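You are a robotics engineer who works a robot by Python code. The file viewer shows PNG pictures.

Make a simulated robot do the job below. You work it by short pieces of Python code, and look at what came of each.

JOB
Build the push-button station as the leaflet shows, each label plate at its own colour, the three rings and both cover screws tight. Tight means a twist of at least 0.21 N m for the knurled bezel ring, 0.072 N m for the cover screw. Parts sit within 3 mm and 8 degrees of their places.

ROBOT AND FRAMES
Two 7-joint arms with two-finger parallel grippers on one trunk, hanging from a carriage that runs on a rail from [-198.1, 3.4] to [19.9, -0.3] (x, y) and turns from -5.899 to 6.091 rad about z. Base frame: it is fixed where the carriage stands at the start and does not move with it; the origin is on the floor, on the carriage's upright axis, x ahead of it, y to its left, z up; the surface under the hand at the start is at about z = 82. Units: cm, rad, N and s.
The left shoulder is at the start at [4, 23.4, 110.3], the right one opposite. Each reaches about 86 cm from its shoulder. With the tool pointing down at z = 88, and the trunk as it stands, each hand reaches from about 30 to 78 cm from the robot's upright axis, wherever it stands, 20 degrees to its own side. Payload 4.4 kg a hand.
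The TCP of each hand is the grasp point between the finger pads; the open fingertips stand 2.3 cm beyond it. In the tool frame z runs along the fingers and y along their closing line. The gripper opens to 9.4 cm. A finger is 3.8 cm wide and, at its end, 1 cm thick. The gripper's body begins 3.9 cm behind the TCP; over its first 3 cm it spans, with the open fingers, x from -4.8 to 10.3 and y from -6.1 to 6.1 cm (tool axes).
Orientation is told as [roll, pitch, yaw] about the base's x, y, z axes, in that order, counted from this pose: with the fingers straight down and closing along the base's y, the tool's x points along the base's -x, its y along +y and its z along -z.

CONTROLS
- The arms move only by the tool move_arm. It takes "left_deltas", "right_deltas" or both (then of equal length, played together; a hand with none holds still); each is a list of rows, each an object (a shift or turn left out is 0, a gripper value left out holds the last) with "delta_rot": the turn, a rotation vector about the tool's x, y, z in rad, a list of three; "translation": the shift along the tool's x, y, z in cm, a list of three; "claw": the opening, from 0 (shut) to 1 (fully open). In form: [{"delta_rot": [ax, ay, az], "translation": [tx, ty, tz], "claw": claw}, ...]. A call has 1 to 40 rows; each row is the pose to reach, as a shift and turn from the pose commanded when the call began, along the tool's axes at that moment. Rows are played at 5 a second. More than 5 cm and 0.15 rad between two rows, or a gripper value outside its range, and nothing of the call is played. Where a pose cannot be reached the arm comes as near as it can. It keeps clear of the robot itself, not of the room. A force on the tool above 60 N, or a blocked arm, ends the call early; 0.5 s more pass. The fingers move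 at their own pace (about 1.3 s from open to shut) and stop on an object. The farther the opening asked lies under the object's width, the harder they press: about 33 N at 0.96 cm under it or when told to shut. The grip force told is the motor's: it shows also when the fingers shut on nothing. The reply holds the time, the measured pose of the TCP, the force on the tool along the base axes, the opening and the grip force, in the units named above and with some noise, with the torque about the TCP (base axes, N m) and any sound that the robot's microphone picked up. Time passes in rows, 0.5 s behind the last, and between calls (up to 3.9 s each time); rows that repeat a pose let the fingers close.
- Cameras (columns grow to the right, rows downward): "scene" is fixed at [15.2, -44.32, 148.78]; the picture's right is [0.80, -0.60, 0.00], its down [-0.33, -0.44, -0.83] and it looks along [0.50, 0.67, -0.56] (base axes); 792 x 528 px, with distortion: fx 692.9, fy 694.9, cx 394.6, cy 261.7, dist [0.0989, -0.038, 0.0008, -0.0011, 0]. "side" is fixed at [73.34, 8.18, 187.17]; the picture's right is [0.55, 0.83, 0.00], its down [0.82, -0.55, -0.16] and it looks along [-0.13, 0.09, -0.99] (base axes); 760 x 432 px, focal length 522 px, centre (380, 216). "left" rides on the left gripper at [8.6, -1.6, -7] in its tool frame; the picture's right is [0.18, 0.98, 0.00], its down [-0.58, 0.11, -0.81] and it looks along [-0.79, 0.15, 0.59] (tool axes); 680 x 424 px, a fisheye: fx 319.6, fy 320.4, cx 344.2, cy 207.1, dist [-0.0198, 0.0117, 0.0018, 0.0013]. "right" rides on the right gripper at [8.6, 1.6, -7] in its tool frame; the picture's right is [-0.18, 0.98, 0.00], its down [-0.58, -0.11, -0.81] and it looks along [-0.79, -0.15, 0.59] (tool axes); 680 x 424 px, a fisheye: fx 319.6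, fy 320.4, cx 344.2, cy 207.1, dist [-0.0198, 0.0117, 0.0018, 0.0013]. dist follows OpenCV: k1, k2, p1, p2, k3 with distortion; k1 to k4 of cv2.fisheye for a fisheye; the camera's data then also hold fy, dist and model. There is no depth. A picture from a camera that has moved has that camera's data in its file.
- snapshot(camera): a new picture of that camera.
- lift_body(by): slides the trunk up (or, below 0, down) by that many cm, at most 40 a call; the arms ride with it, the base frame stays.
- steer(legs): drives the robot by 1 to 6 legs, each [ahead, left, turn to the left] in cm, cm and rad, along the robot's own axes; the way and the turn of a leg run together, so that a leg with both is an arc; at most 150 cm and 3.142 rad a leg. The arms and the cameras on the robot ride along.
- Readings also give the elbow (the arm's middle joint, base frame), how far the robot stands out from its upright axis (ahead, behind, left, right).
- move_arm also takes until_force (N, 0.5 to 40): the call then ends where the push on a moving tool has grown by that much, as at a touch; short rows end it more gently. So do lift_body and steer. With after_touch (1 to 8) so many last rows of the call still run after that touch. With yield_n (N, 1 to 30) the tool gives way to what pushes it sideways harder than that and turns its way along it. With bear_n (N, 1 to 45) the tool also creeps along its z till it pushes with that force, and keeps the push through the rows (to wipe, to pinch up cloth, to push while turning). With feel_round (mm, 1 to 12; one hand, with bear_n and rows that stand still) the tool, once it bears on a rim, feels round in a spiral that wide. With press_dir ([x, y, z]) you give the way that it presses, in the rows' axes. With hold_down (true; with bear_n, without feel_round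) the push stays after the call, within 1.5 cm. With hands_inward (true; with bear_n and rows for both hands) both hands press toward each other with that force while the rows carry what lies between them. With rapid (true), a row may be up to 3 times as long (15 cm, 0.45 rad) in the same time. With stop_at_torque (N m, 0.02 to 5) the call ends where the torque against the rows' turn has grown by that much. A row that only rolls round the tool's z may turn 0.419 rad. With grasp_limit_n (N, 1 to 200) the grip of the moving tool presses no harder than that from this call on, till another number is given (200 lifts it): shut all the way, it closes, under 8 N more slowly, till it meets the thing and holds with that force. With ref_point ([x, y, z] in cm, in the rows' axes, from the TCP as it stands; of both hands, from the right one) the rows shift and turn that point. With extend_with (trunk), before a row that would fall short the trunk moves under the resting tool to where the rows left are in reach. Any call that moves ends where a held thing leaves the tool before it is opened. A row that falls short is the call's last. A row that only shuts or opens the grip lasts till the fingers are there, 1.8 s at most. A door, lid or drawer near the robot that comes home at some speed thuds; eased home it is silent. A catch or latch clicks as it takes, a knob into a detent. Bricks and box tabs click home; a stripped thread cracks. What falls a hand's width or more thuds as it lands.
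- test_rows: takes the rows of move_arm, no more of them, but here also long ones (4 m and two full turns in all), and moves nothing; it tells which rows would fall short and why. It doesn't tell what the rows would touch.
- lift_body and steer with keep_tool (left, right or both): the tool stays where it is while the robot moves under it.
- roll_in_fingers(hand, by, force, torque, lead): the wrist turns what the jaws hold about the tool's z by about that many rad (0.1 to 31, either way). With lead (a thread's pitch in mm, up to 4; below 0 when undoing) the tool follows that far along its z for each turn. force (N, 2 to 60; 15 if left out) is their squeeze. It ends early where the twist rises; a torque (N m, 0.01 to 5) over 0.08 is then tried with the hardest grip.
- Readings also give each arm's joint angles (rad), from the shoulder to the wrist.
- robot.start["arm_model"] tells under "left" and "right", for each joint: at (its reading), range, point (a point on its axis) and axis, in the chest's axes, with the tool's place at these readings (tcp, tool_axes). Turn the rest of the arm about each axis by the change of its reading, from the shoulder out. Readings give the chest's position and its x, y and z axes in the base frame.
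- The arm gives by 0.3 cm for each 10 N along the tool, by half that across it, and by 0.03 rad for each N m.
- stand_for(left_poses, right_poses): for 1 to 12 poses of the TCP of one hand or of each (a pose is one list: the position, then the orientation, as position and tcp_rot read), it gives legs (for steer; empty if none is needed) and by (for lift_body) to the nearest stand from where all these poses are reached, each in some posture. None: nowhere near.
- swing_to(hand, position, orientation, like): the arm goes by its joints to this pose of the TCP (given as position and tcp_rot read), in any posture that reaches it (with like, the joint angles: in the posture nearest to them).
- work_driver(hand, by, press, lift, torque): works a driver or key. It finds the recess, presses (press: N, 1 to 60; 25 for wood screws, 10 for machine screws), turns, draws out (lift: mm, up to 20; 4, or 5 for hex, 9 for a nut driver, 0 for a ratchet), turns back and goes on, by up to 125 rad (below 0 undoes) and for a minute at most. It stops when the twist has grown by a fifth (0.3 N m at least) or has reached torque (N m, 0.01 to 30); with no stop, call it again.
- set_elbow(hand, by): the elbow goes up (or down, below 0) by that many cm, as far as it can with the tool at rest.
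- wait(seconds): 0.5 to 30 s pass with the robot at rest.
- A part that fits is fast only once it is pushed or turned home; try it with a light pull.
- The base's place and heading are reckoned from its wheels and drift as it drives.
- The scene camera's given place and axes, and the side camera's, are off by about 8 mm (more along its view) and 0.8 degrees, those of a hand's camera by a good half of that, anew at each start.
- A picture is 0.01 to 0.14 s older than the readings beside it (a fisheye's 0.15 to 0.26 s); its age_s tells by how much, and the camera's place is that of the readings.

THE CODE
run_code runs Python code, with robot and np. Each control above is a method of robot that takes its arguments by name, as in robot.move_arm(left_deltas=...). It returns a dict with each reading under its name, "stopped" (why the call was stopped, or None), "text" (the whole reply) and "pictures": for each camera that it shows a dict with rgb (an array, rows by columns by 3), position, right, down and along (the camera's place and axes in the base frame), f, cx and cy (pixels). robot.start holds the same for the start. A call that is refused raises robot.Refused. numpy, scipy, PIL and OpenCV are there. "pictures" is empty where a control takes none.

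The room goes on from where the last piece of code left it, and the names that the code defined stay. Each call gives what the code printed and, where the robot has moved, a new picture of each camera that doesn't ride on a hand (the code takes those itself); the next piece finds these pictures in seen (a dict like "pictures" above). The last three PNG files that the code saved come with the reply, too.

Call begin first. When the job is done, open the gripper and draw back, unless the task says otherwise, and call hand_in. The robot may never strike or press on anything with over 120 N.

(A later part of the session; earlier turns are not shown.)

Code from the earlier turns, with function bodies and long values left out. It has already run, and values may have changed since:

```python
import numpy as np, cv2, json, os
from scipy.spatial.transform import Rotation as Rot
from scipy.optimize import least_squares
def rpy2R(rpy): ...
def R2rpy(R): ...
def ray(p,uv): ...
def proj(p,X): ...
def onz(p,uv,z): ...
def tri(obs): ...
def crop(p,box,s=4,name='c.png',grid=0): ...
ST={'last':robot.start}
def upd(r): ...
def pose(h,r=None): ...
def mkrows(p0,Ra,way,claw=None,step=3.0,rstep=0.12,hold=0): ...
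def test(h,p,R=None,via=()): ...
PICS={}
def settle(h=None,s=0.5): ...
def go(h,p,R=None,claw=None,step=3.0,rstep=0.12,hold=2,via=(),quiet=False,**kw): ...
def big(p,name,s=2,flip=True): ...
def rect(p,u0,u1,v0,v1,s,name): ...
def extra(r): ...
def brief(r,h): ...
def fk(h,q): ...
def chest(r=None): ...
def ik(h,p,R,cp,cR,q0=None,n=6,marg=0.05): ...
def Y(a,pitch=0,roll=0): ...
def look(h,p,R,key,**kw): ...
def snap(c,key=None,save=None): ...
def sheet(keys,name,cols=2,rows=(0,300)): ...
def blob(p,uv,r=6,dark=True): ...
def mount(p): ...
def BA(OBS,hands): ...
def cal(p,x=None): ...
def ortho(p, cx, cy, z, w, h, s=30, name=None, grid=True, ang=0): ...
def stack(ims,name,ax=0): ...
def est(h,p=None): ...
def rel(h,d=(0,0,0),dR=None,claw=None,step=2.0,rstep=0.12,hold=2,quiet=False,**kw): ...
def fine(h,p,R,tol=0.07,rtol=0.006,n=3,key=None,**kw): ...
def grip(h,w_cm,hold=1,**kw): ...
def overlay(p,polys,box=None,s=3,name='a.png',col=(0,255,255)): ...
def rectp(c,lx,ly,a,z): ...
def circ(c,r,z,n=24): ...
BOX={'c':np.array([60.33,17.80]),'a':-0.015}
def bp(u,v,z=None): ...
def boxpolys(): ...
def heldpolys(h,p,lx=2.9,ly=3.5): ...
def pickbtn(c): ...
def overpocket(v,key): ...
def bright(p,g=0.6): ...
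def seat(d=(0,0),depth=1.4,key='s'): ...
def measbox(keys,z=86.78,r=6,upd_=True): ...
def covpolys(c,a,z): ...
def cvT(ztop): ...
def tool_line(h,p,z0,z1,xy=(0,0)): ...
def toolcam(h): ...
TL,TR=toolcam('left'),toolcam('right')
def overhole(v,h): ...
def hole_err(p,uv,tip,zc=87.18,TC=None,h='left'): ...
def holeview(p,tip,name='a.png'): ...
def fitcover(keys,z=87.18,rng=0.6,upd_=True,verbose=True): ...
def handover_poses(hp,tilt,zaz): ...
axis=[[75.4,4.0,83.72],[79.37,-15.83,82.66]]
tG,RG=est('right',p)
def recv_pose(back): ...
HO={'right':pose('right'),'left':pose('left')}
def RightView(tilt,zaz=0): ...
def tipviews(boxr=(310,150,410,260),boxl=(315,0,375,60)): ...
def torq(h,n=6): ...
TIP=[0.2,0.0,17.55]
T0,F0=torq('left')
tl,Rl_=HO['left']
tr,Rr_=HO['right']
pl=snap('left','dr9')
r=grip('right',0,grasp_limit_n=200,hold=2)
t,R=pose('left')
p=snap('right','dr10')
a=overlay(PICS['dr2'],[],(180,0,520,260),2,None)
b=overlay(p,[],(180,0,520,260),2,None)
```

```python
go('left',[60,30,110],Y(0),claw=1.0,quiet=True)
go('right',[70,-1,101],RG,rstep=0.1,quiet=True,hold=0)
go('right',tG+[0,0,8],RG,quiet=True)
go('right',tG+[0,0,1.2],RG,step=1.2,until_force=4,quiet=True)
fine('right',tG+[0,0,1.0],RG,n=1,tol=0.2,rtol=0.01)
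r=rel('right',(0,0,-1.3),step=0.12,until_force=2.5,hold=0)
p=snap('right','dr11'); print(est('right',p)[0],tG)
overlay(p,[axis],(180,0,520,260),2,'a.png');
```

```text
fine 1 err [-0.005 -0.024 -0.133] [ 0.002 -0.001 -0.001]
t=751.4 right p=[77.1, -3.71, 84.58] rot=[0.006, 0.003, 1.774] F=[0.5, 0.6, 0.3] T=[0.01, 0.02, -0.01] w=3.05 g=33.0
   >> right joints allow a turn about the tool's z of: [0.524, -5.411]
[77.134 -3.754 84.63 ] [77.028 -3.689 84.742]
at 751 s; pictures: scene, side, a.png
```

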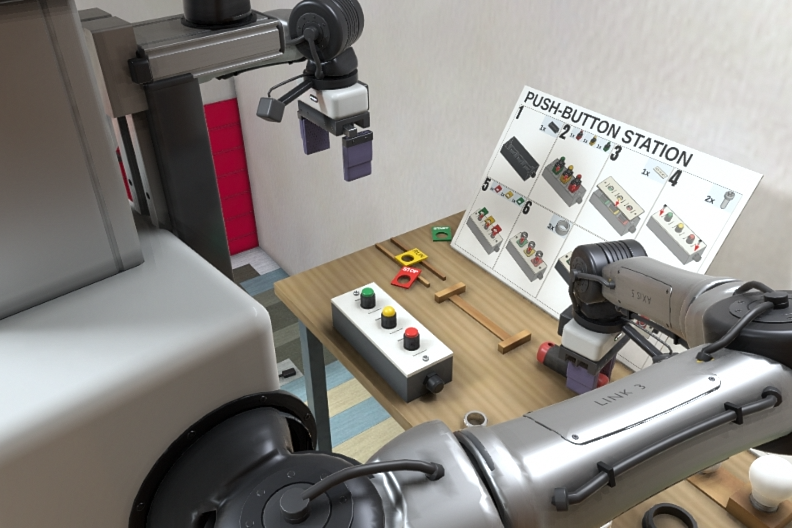

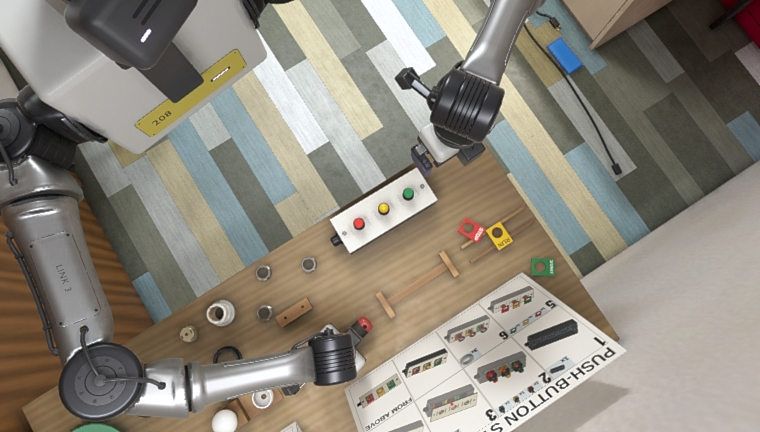

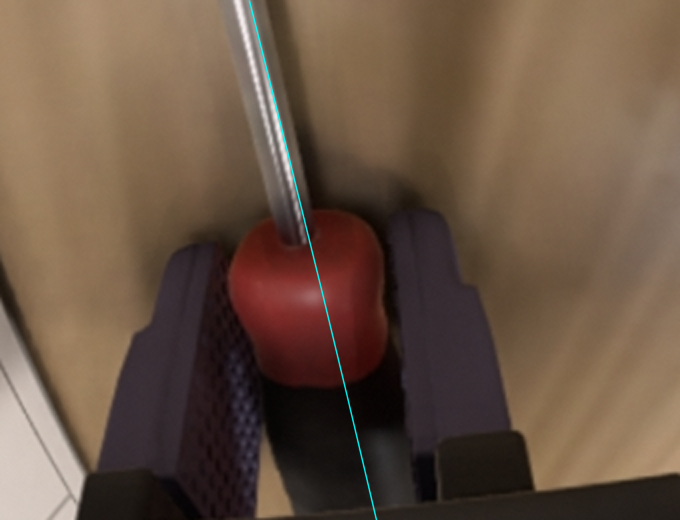

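```python
grip('right',3.6); grip('right',5.5)
rel('right',(0,0,8),step=1.5,quiet=True,hold=0)
go('right',[66,-8,102],Y(-4.0),rstep=0.14,quiet=True,hold=0)
go('right',[62,-10,102],Y(-2.2),rstep=0.14,quiet=True,hold=0)
go('right',[58,-26,106],Y(-0.3),rstep=0.14)
look('left',[59,17.5,97],Y(0.15,0.15),'G1')
look('left',[60,16.5,97],Y(-0.1,0.2),'G2')
BOX['c']=np.array([59.65,18.1]); BOX['a']=-0.045
fitcover(['G1','G2'])
look('left',[73,32,92],Y(0.0),'P0')
look('left',[74,32,92],Y(1.3),'P1')
look('left',[81,39,94],Y(0.0,-0.1),'P2',via=[([75,35,97],Y(0.3))])
big(PICS['P0'],'a.png',flip=False); big(PICS['P2'],'b.png',flip=False)
overlay(PICS['G1'],covpolys(BOX['c'],BOX['a'],87.18),(120,0,580,220),3,'c.png');
```

```text
t=752.4 right p=[77.1, -3.69, 84.58] rot=[0.006, 0.003, 1.774] F=[-1.1, 0.1, -0.4] T=[-0.01, -0.02, 0.06] w=3.54 g=0.0 mF=[0.01, -0.06, -0.38]
   >> right joints allow a turn about the tool's z of: [0.524, -5.411]
t=753.4 right p=[77.1, -3.69, 84.58] rot=[0.006, 0.003, 1.774] F=[-0.4, 0.6, -0.6] T=[0.01, 0.0, 0.0] w=5.49 g=0.0 mF=[-0.11, 0.35, -0.12]
   >> right joints allow a turn about the tool's z of: [0.524, -5.411]
t=763.2 right p=[57.85, -26.11, 106.13] rot=[-0.001, 0.0, -0.305] F=[-0.8, 1.0, -0.1] T=[0.0, -0.01, -0.02] w=5.49 g=0.0 mF=[0.06, -0.28, 0.21]
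   >> right joints allow a turn about the tool's z of: [4.538, -1.396]
G1 [59.596 18.085 -0.037  0.065  0.036] 81 0.006
G2 [59.546 17.963 -0.042  0.061  0.078] 98 0.009
off [73.13 32.44 92.06] [73, 32, 92]
at 776 s; pictures: scene, side, a.png, b.png, c.png
```

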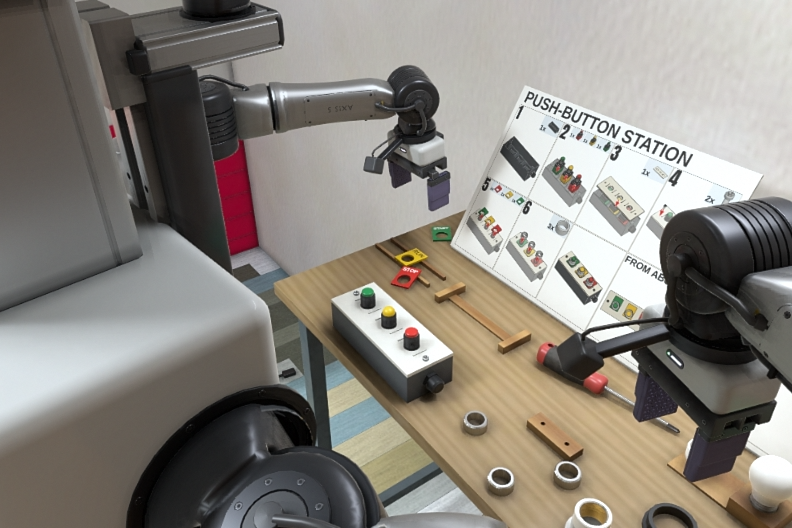

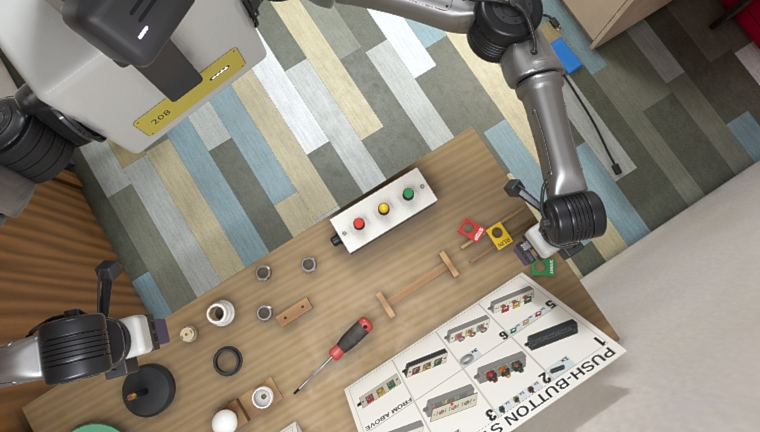

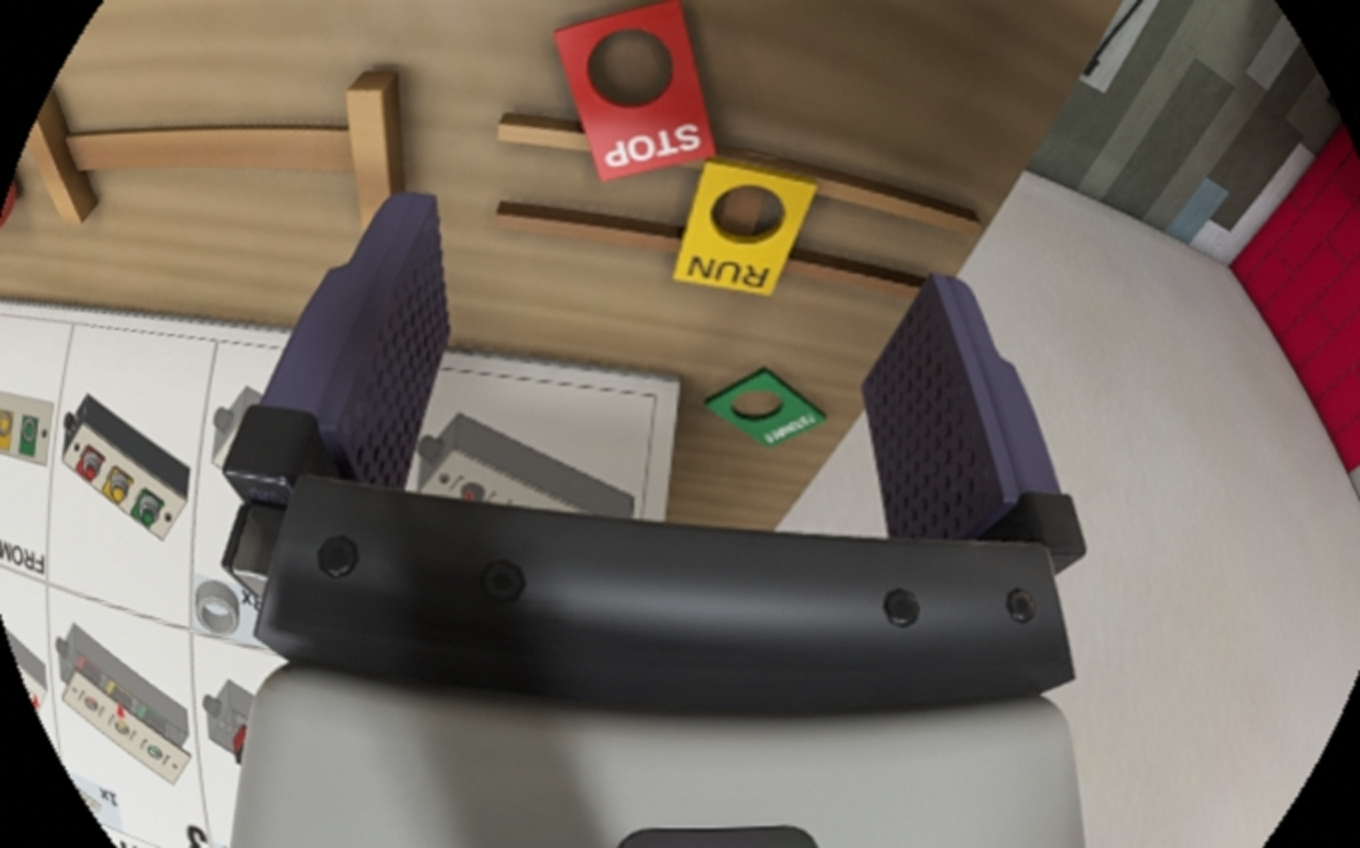

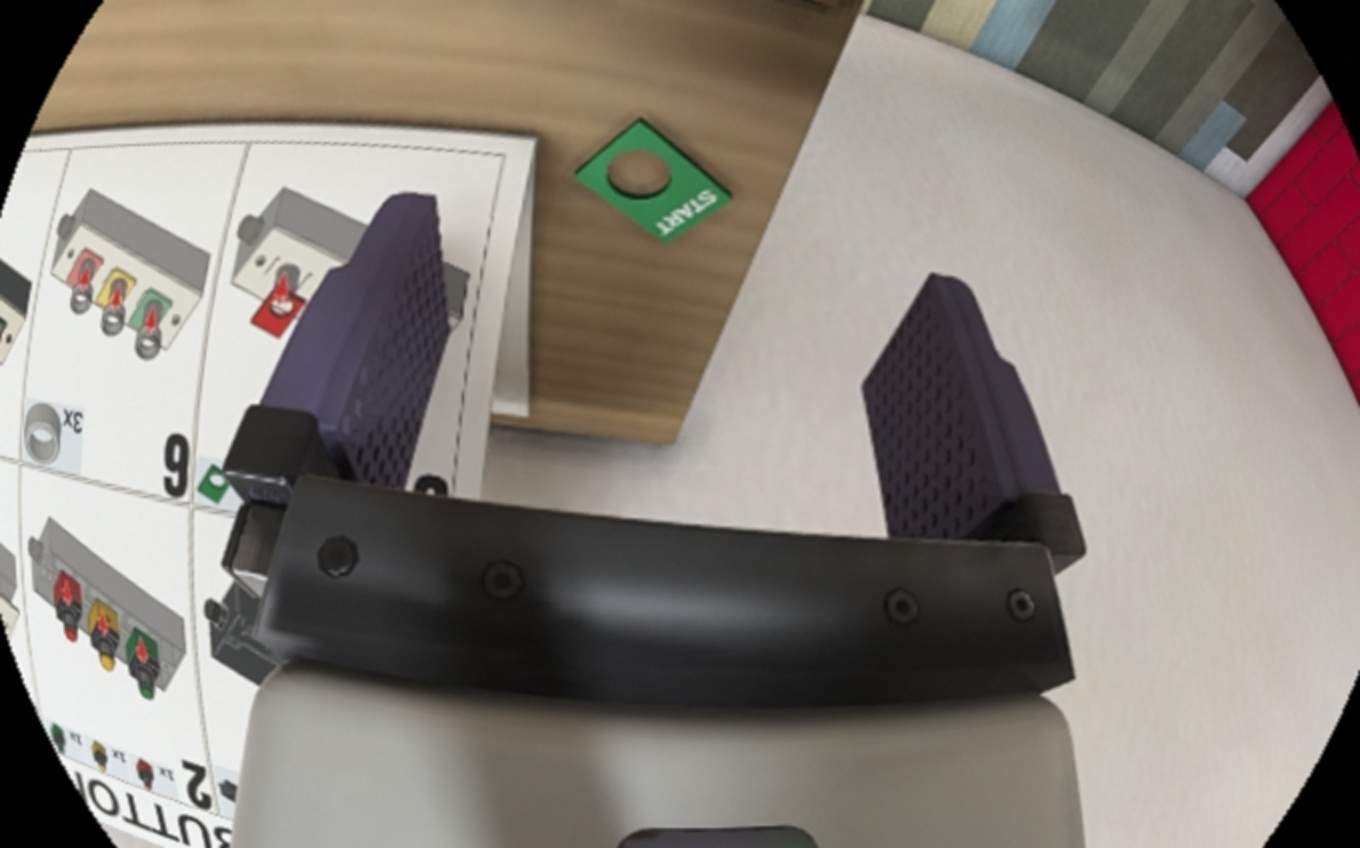

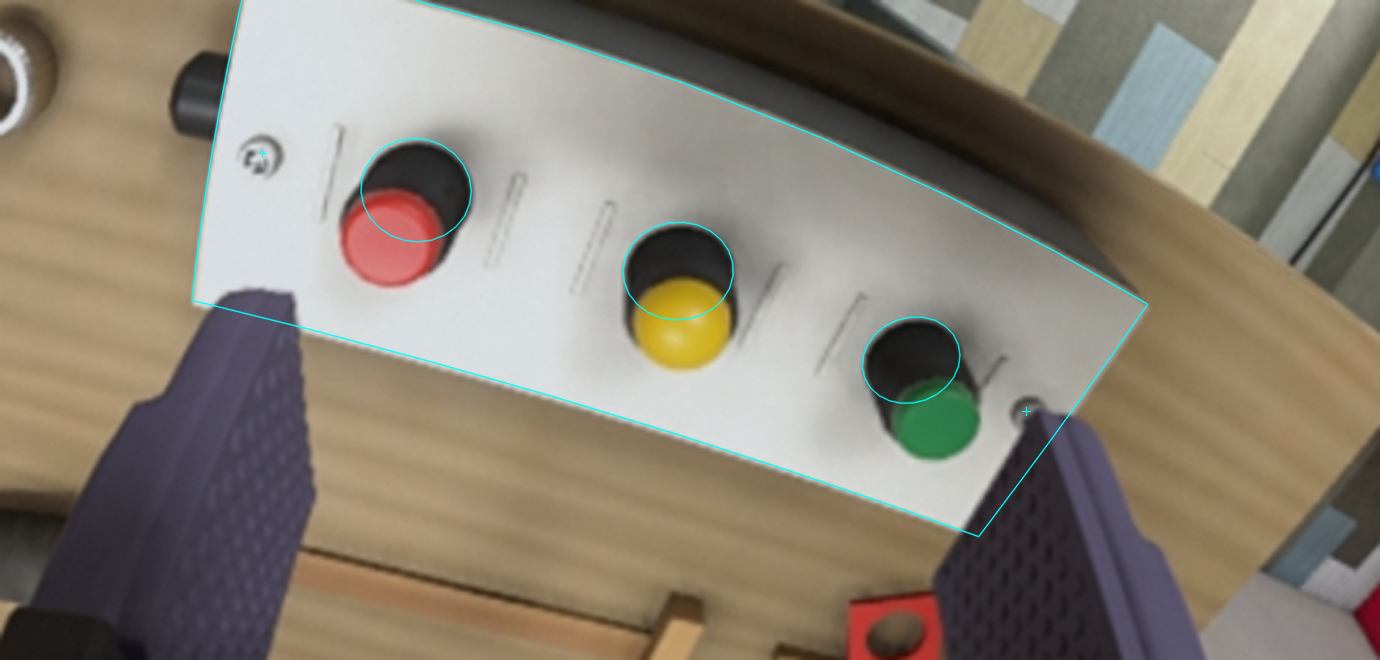

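```python
def colmask(im,c):
    hsv=cv2.cvtColor(im,cv2.COLOR_RGB2HSV); H,S,V=[hsv[...,i].astype(int) for i in range(3)]
    if c=='r': return ((H<7)|(H>172))&(S>95)&(V>100)
    if c=='y': return (H>=19)&(H<35)&(S>165)&(V>110)
    if c=='g': return (H>55)&(H<90)&(S>100)&(V>60)
def platecorners(p,c,near,s=4):
    q=cal(p); uv0=proj(q,near)[0]
    im=cv2.resize(p['rgb'],None,fx=s,fy=s,interpolation=cv2.INTER_CUBIC)
    m=colmask(im,c).astype(np.uint8); m=cv2.morphologyEx(m,cv2.MORPH_CLOSE,np.ones((9,9),np.uint8))
    cs,_=cv2.findContours(m,cv2.RETR_EXTERNAL,cv2.CHAIN_APPROX_NONE)
    cs=[k for k in cs if cv2.contourArea(k)>3000]
    k=min(cs,key=lambda k:np.linalg.norm(k.reshape(-1,2).mean(0)/s-uv0))
    uv=(k.reshape(-1,2)+.5)/s-.5
    return uv
PL0={'r':[72,30.4,82.8],'y':[76,34.5,83.3],'g':[87,38.5,82.3]}
ims=[]
for c,ks,z in(('r',['P0','P1','D1','D3'],82.8),('y',['P0','P1','D0','D3'],83.2),('g',['P2','P0','B2','B6'],82.3)):
    ims.append(np.hstack([ortho(PICS[k],PL0[c][0],PL0[c][1],z,8,8,42) for k in ks]))
stack(ims,'a.png')
```

```text
at 776 s; pictures: a.png
```

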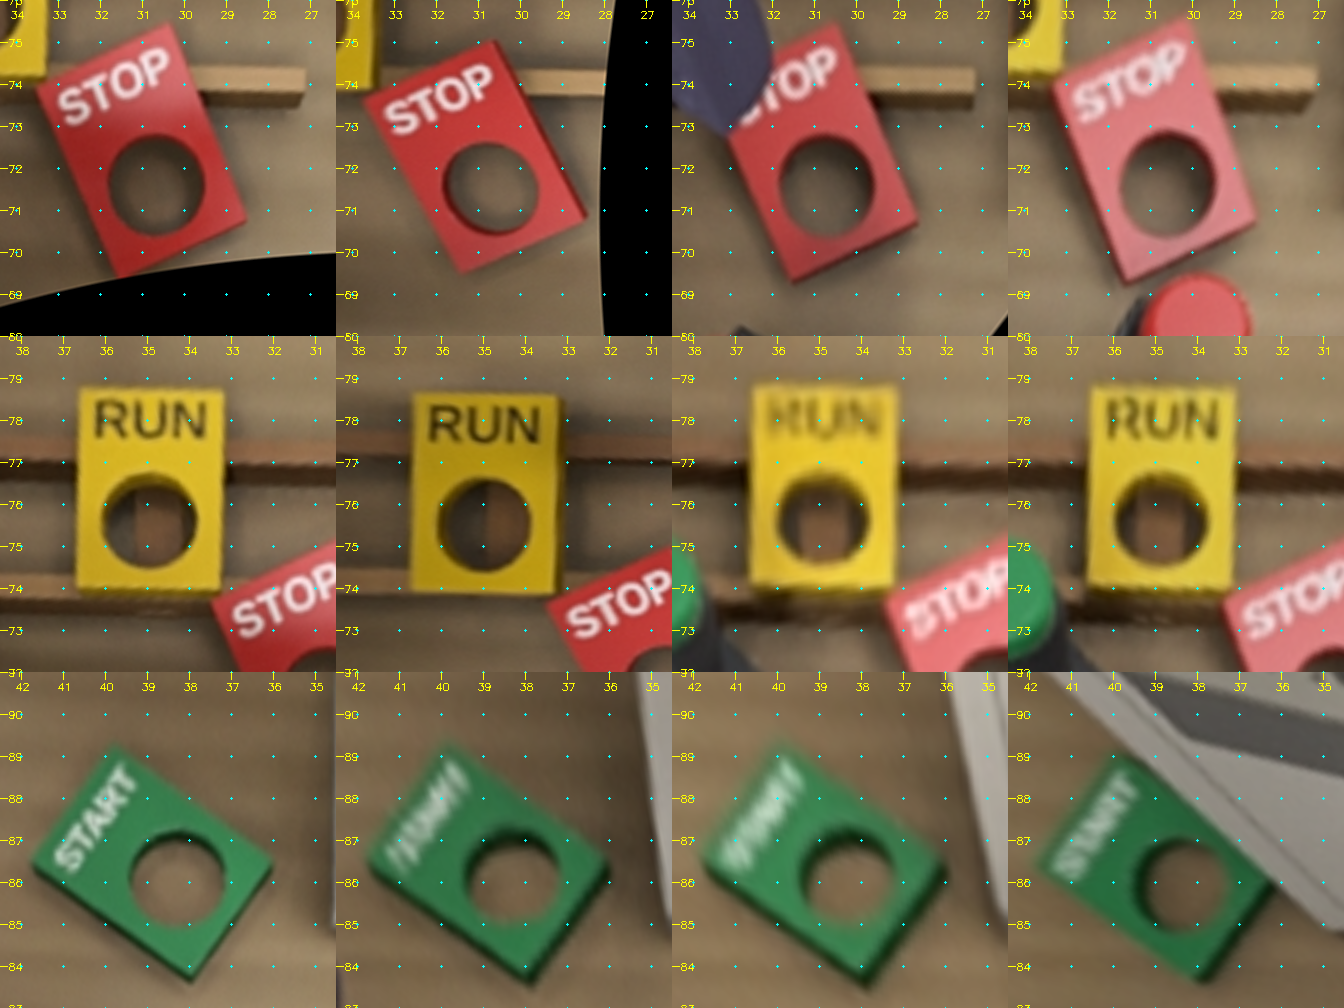

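```python
def platepolys(hc,a,z):
    e=np.array([np.cos(a),np.sin(a)])
    return [rectp(np.array(hc)+0.78*e,4.7,3.42,a,z),circ(hc,1.15,z)]
PY=dict(h=np.array([75.55,34.97]),a=-0.015,z=83.3)
def plate_tcp(P,s,z): return np.r_[P['h']+s*np.array([np.cos(P['a']),np.sin(P['a'])]),z]
go('left',plate_tcp(PY,1.5,92),Y(PY['a']),claw=0.45,quiet=True)
go('left',plate_tcp(PY,1.5,86.8),Y(PY['a']),step=1.2,quiet=True)
p=fine('left',plate_tcp(PY,1.5,86.6),Y(PY['a']),n=2,tol=0.1,key='py0')
print(ST['last']['left_gripper_width'])
t,R=est('left',p)
fp=lambda t,w,a,z:[rectp(t[:2]+s*(w/2+0.5)*np.array([-np.sin(a),np.cos(a)]),3.8,1.0,a,z) for s in(1,-1)]
overlay(p,platepolys(PY['h'],PY['a'],PY['z'])+fp(t,4.2,PY['a'],83.3),(230,30,470,200),5);
```

```text
fine 2 err [0.094 0.095 0.041] [0.004 0.    0.005]
4.23
at 781 s; pictures: scene, side, a.png
```

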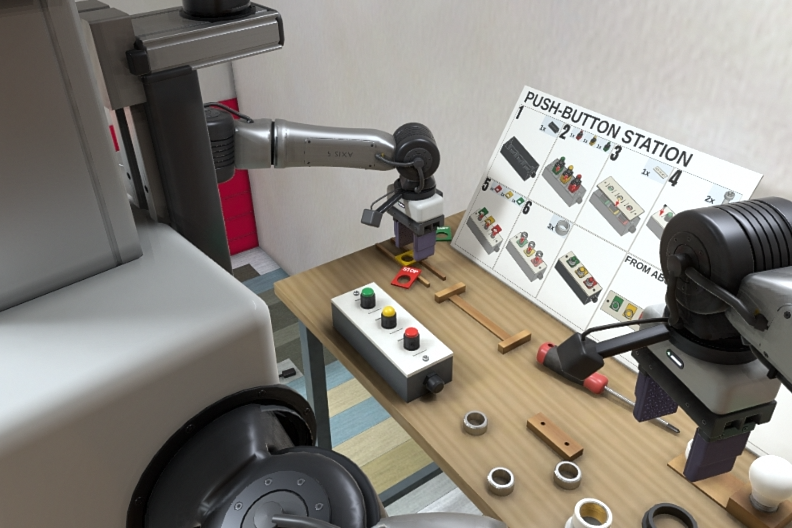

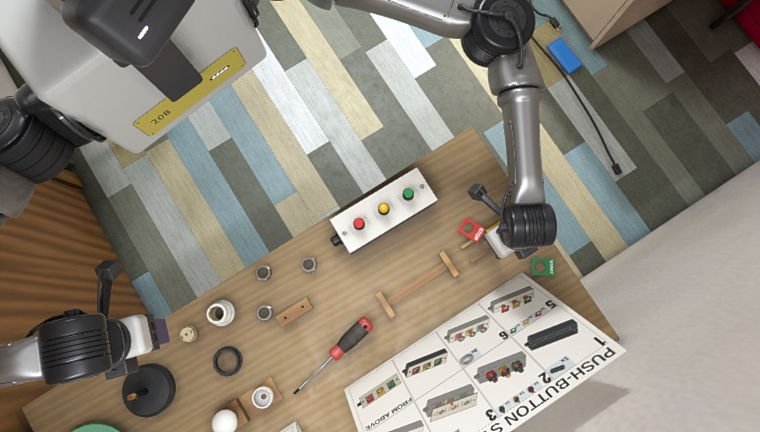

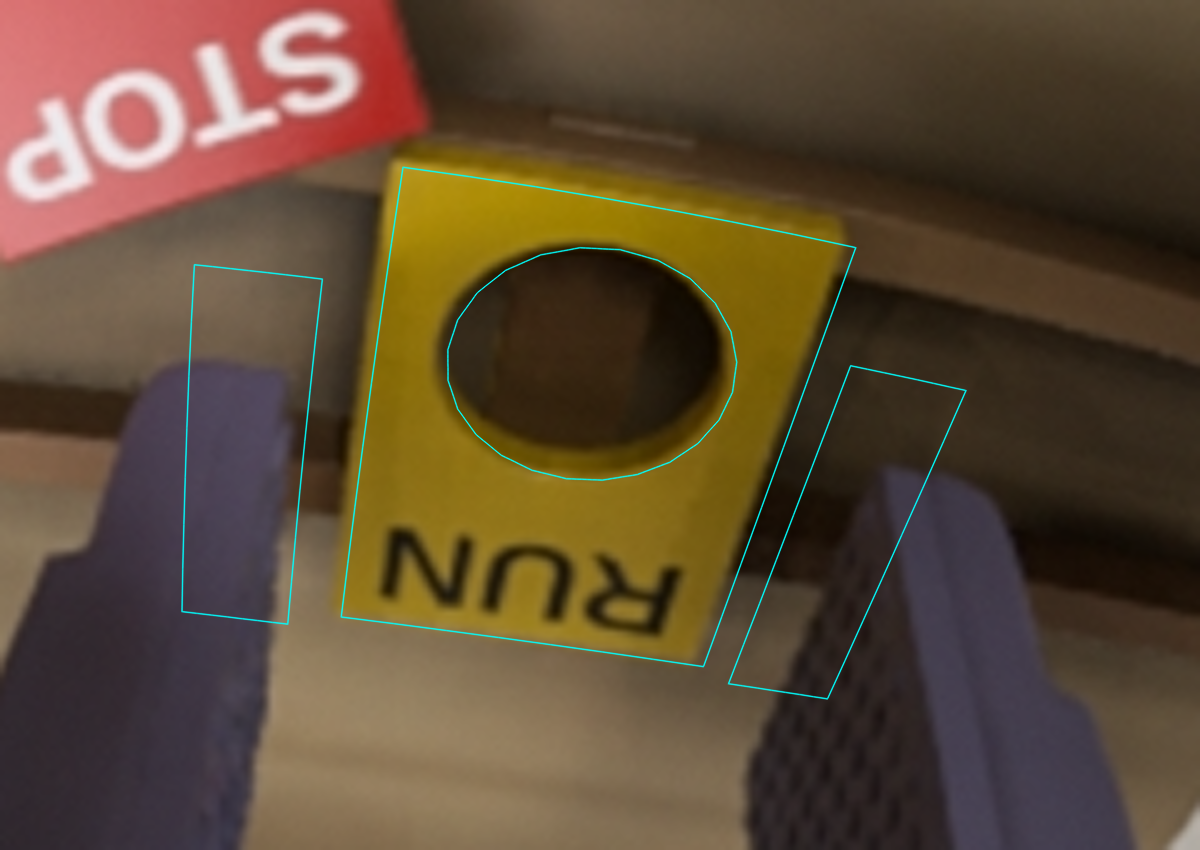

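```python
r=rel('left',(0,0,-1.6),step=0.1,until_force=2.5,hold=0)
print(est('left')[0])
grip('left',0,grasp_limit_n=12,hold=2)
p=snap('left','py1'); tP,RP=est('left',p); print(tP)
a=overlay(p,[],(250,60,450,220),3.3,None)
rel('left',(0,0,2.5),step=0.5)
p=snap('left','py2'); b=overlay(p,[],(250,60,450,220),3.3,None); stack([a,b],'a.png',1)
```

```text
t=784.9 left p=[77.08, 34.79, 85.12] rot=[-0.004, -0.001, -0.019] F=[-1.2, -0.1, 0.5] T=[0.02, 0.0, -0.01] w=4.23 g=0.0
   >> left joints allow a turn about the tool's z of: [0.349, -5.76] | stopped in row 16 (left hand): the force on the tool changed by as much as was asked; the commanded pose now lies on the row's line, as far along as the tool got
[76.974 34.775 85.212]
t=786.6 left p=[77.07, 34.81, 85.12] rot=[-0.002, -0.001, -0.019] F=[-1.0, 0.1, 0.0] T=[0.01, 0.01, 0.0] w=3.39 g=10.1 mF=[0.08, -0.05, 0.18]
   >> left joints allow a turn about the tool's z of: [0.349, -5.76]
[76.968 34.794 85.212]
t=788.1 left p=[76.85, 34.73, 87.64] rot=[-0.002, -0.001, -0.019] F=[0.6, -0.5, -0.8] T=[0.02, 0.02, -0.01] w=3.35 g=9.7 mF=[0.11, 0.16, -0.01]
   >> left joints allow a turn about the tool's z of: [0.349, -5.585]
at 788 s; pictures: scene, side, a.png
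```

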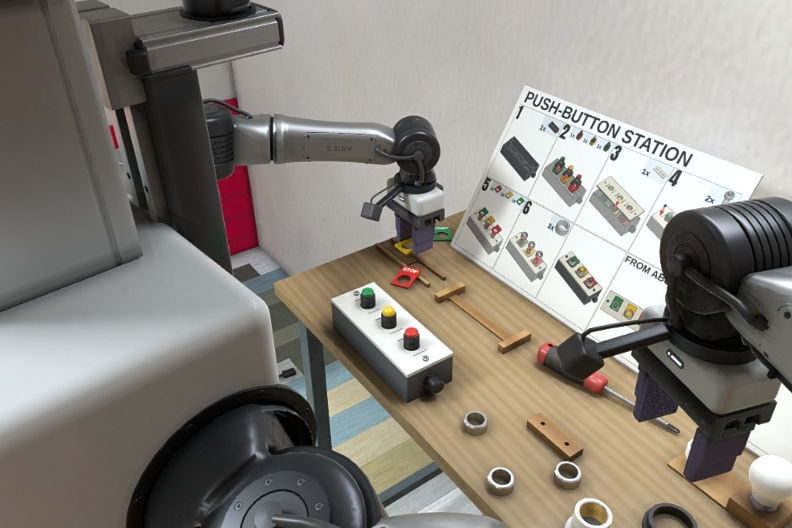

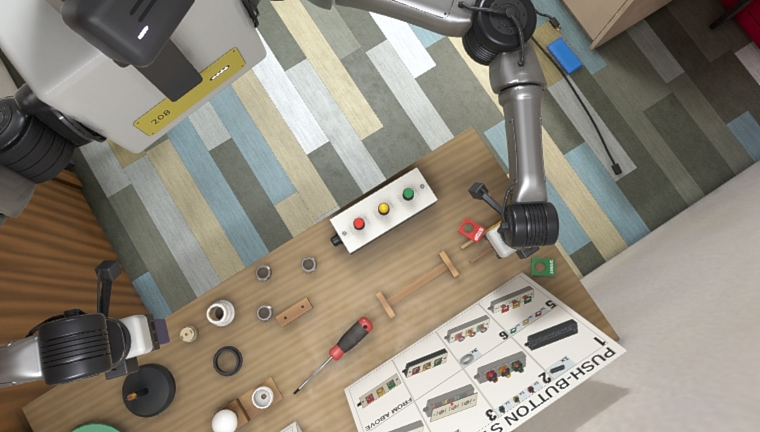

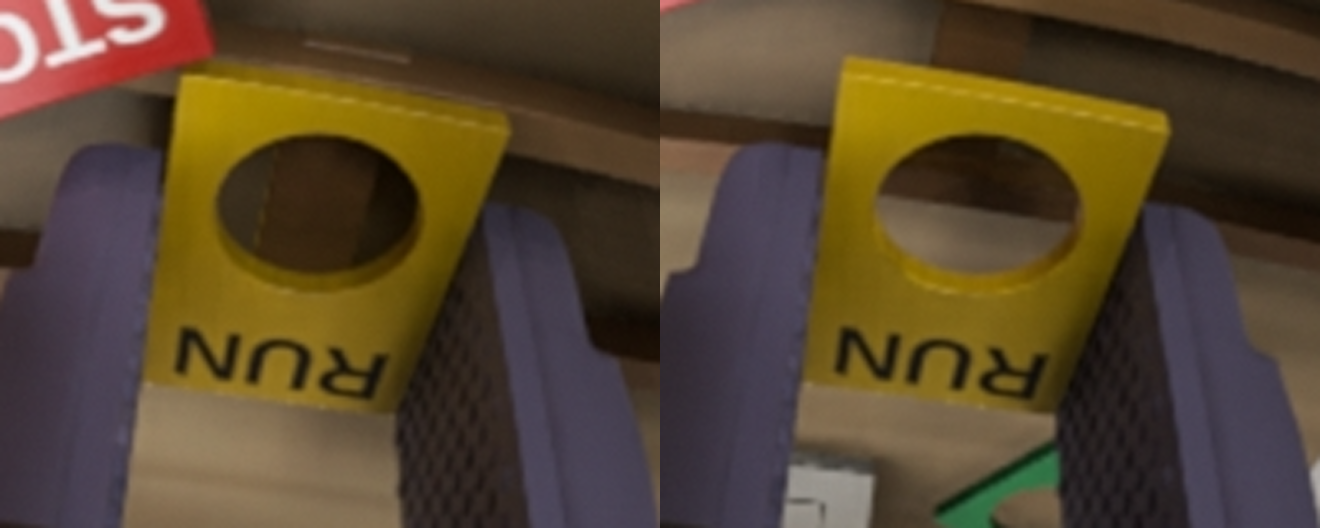

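```python
def hole_in_tool(ext,z):
    X=onz(TL,ext,z); 
    def f(c): return np.hypot(X[:,0]-c[0],X[:,1]-c[1])-c[2]
    s=least_squares(f,[1.4,0,1.15]).x; print('hole',s); return np.array([s[0],s[1],z])
z2p=lambda pts,x0,y0,s:[(x0+x/s-.5,y0+y/s-.5) for x,y in pts]
hP=hole_in_tool(z2p([(216,210),(424,215),(322,134),(318,294)],250,60,3.3),1.95)
def plate_target(v,ztop,hP,RP,a0):
    R=Rot.from_euler('z',BOX['a']-a0).as_matrix()@RP
    return bp(0,v,ztop)-R@hP,R
RP0=RP.copy(); a0=R2rpy(RP)[2]
tg,Rt=plate_target(0,90.7,hP,Y(a0),a0)
rel('left',(0,0,7),step=2,quiet=True,hold=0)
go('left',tg+[0,0,2],Rt,step=2.5,quiet=True)
go('left',tg,Rt,step=0.6,until_force=3,quiet=True)
p=fine('left',tg,Rt,n=2,tol=0.1,key='py3')
overlay(p,[circ(bp(0,0),1.1,87.18),circ(bp(0,0),1.1,89.1)],(270,50,430,190),6);
```

```text
hole [1.301 0.064 1.162]
fine 2 err [ 0.086  0.106 -0.049] [0.002 0.001 0.001]
at 795 s; pictures: scene, side, a.png
```

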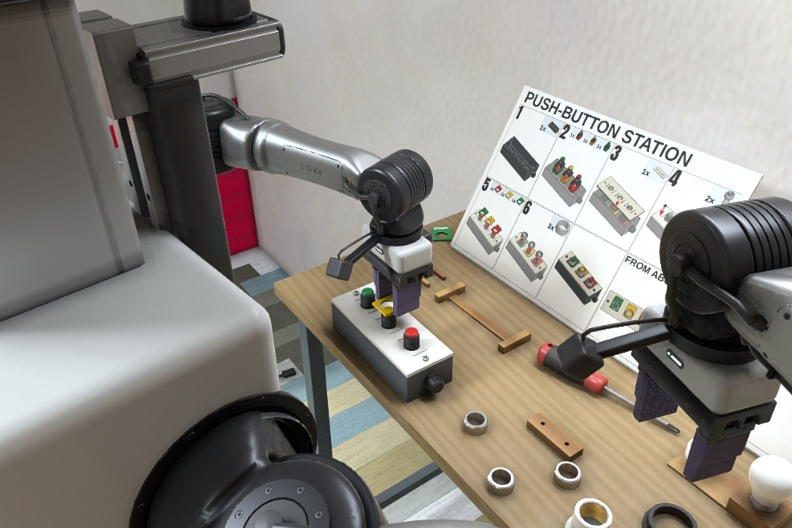

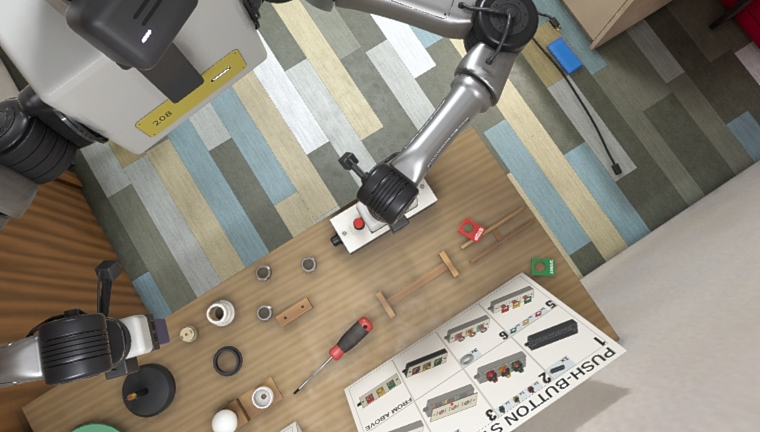

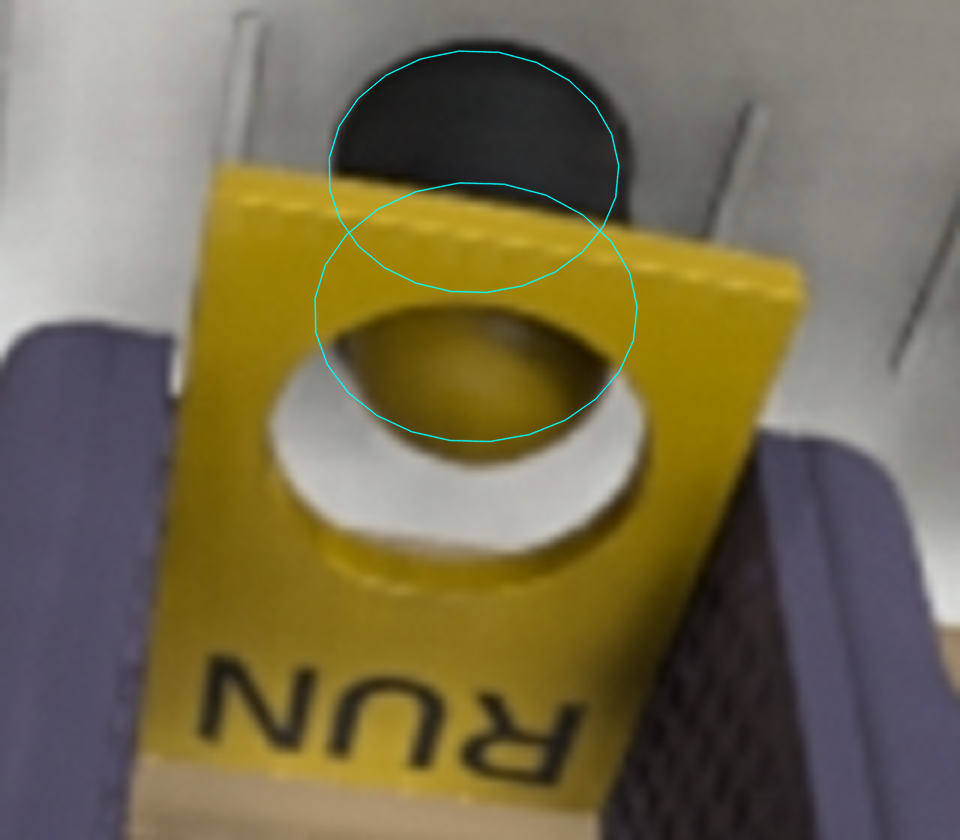

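```python
def slide(d,depth,key,hP,f=2.5,step=0.12):
    p0,Ra=pose('left'); d=np.r_[d,0]
    r=go('left',p0+d+[0,0,-depth],Ra,via=[(p0+d+[0,0,-0.02],Ra)],step=step,until_force=f,hold=0)
    p=snap('left',key); t,R=est('left',p); print('part top at',t+R@hP)
    overlay(p,[],(230,50,470,230),4.5); return p
p=slide((0.03,0.15),3.3,'py4',hP)
```

```text
t=802.0 left p=[60.7, 18.04, 89.49] rot=[-0.001, 0.001, -0.039] F=[1.1, 0.4, 0.1] T=[-0.02, -0.06, -0.06] w=3.35 g=9.4
   >> left joints allow a turn about the tool's z of: [1.047, -5.061] | stopped in row 30 (left hand): the force on the tool changed by as much as was asked; the commanded pose now lies on the row's line, as far along as the tool got
part top at [59.426 18.146 87.576]
at 802 s; pictures: scene, side, a.png
```

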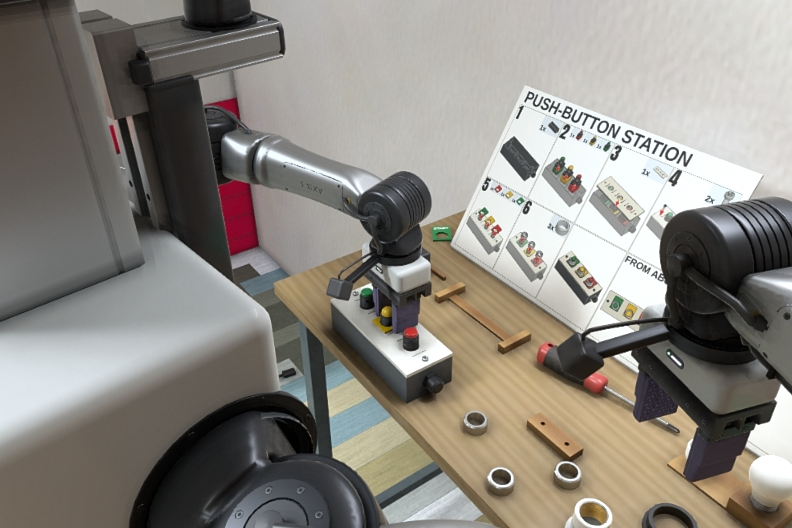

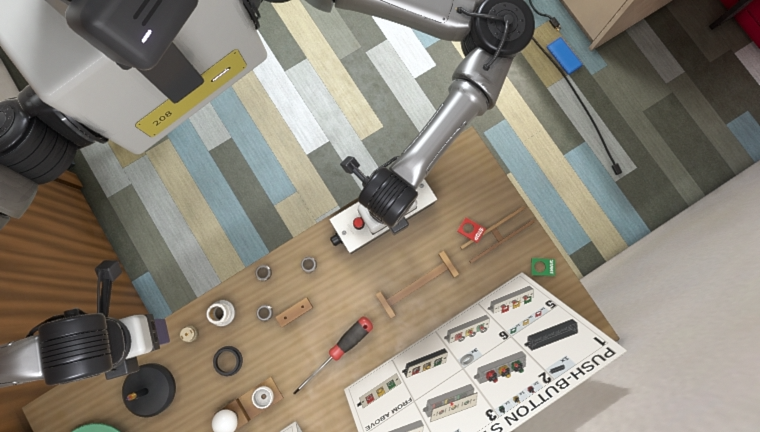

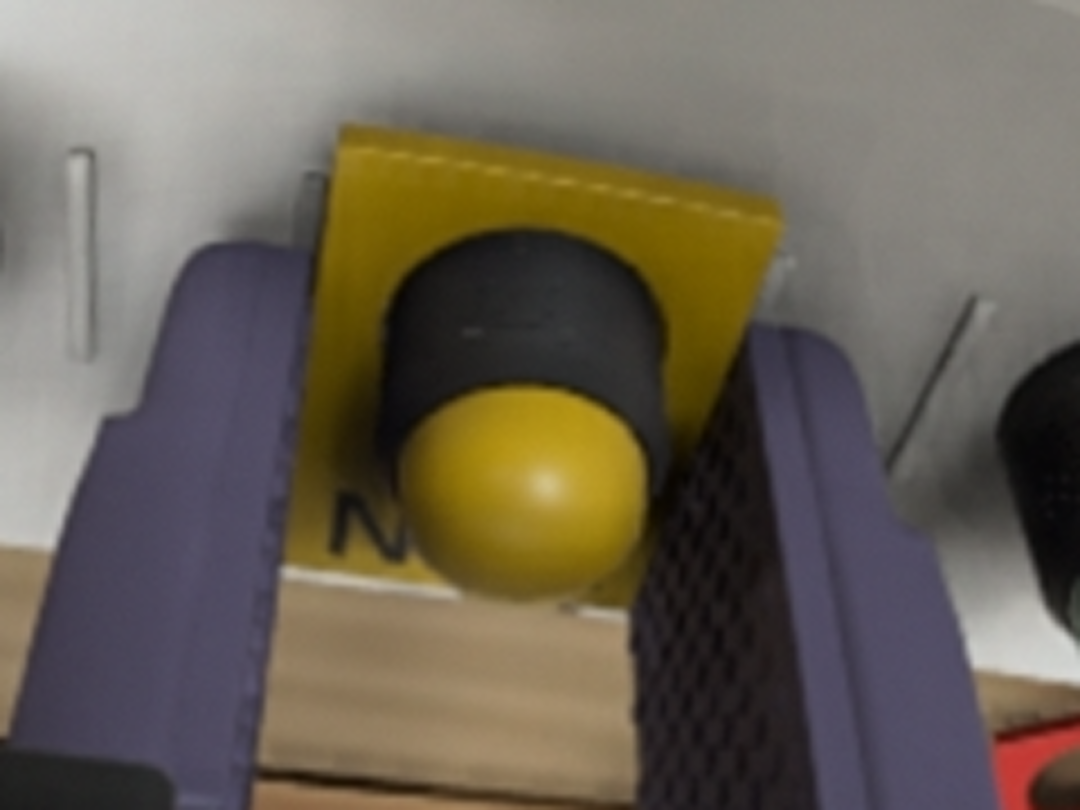

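```python
rel('left',(0,0,0.06),quiet=True,hold=1)
grip('left',4.0)
rel('left',(0,0,1.0),step=0.3,quiet=True,hold=0)
rel('left',(0,0,5),step=1.2,quiet=True,hold=0)
look('left',[59,17.5,97],Y(0.0,0.15),'G1',claw=1.0)
fitcover(['G1'])
ortho(PICS['G1'],*BOX['c'],87.55,22,10,50,'a.png',ang=BOX['a'])
def o2p(k,xy,z): return proj(cal(PICS[k]),[[xy[0],xy[1],z]])[0]
C={'tr':dict(P0=(75.45,30.35),P1=(75.05,30.7),D3=(75.65,30.08)),'tl':dict(P0=(73.9,33.5),P1=(73.65,33.72),D3=(74.0,33.3)),
'br':dict(P0=(70.85,28.55),P1=(70.8,28.55),D3=(70.85,28.52)),'bl':dict(P0=(69.45,31.55),P1=(69.5,31.45),D3=(69.4,31.5))}
for n,d in C.items(): print(n,*tri([(cal(PICS[k]),o2p(k,xy,82.8)) for k,xy in d.items()]))
```

```text
t=803.5 left p=[60.86, 18.11, 89.6] rot=[-0.001, -0.001, -0.039] F=[0.0, 0.1, -0.3] T=[0.01, -0.04, 0.0] w=3.95 g=0.1 mF=[-0.15, 0.06, 0.03]
   >> left joints allow a turn about the tool's z of: [1.047, -5.061]
G1 [59.395 18.069 -0.036  0.071  0.059] 93 0.007
tr [74.941 30.335 83.601] [array([-0.7,  0.3]), array([ 0.3, -0. ]), array([ 0.4, -0.1])]
tl [73.618 33.391 83.301] [array([-0.5, -0. ]), array([ 0.3, -0.1]), array([0.4, 0.1])]
br [70.817 28.542 82.857] [array([-0.3, -0.2]), array([-0.2,  0.2]), array([0.1, 0. ])]
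bl [69.473 31.512 82.696] [array([-0.8, -0.3]), array([0.1, 0.1]), array([0.5, 0. ])]
at 808 s; pictures: scene, side, a.png
```

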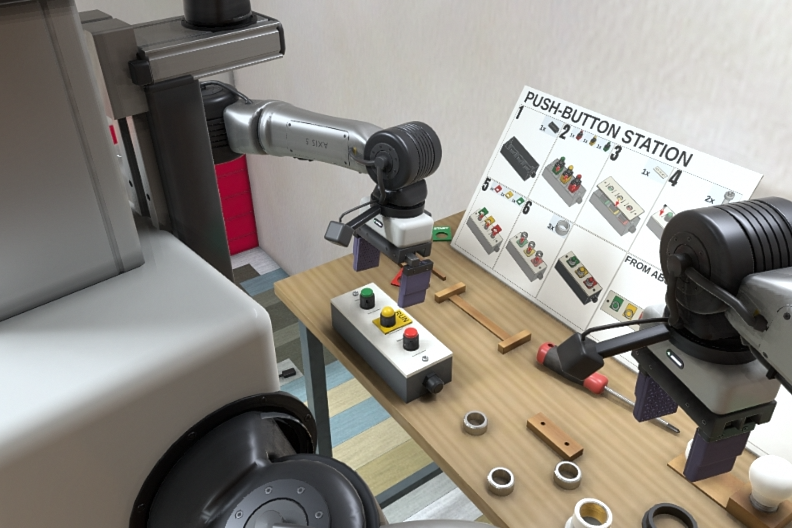

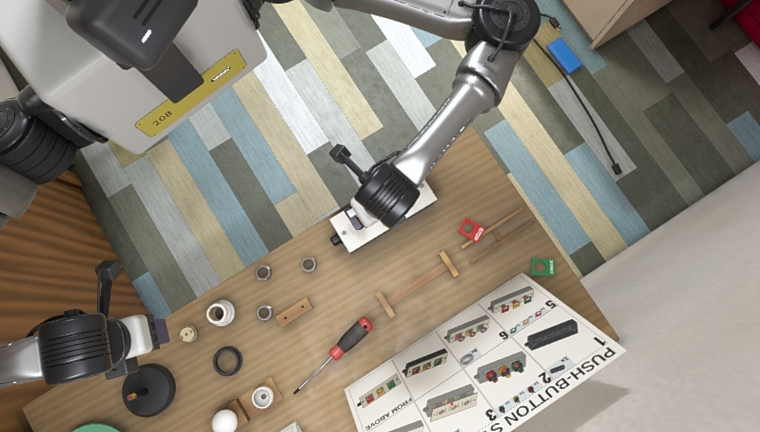

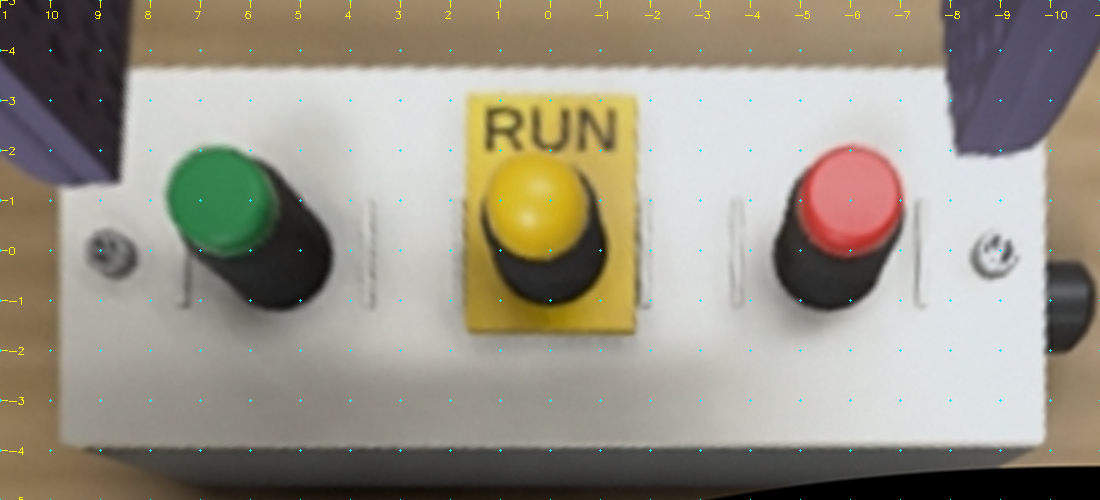

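```python
aR=0.417; cR_=np.array([70.45,30.16])
go('left',np.r_[cR_,94],Y(aR),claw=0.46,quiet=True)
go('left',np.r_[cR_,86.8],Y(aR),step=1.2,quiet=True,until_force=3)
p=fine('left',np.r_[cR_,86.5],Y(aR),n=2,tol=0.1,key='pr0')
t,R=est('left',p)
quad=[[74.94,30.335,83.6],[73.62,33.39,83.3],[69.47,31.51,82.7],[70.82,28.54,82.86],[74.94,30.335,83.6]]
overlay(p,[quad]+fp(t,4.3,aR,82.03)+fp(t,4.3,aR,82.9)[1:],(230,40,470,220),5);
```

```text
fine 2 err [ 0.005  0.077 -0.045] [0.    0.004 0.001]
at 815 s; pictures: scene, side, a.png
```

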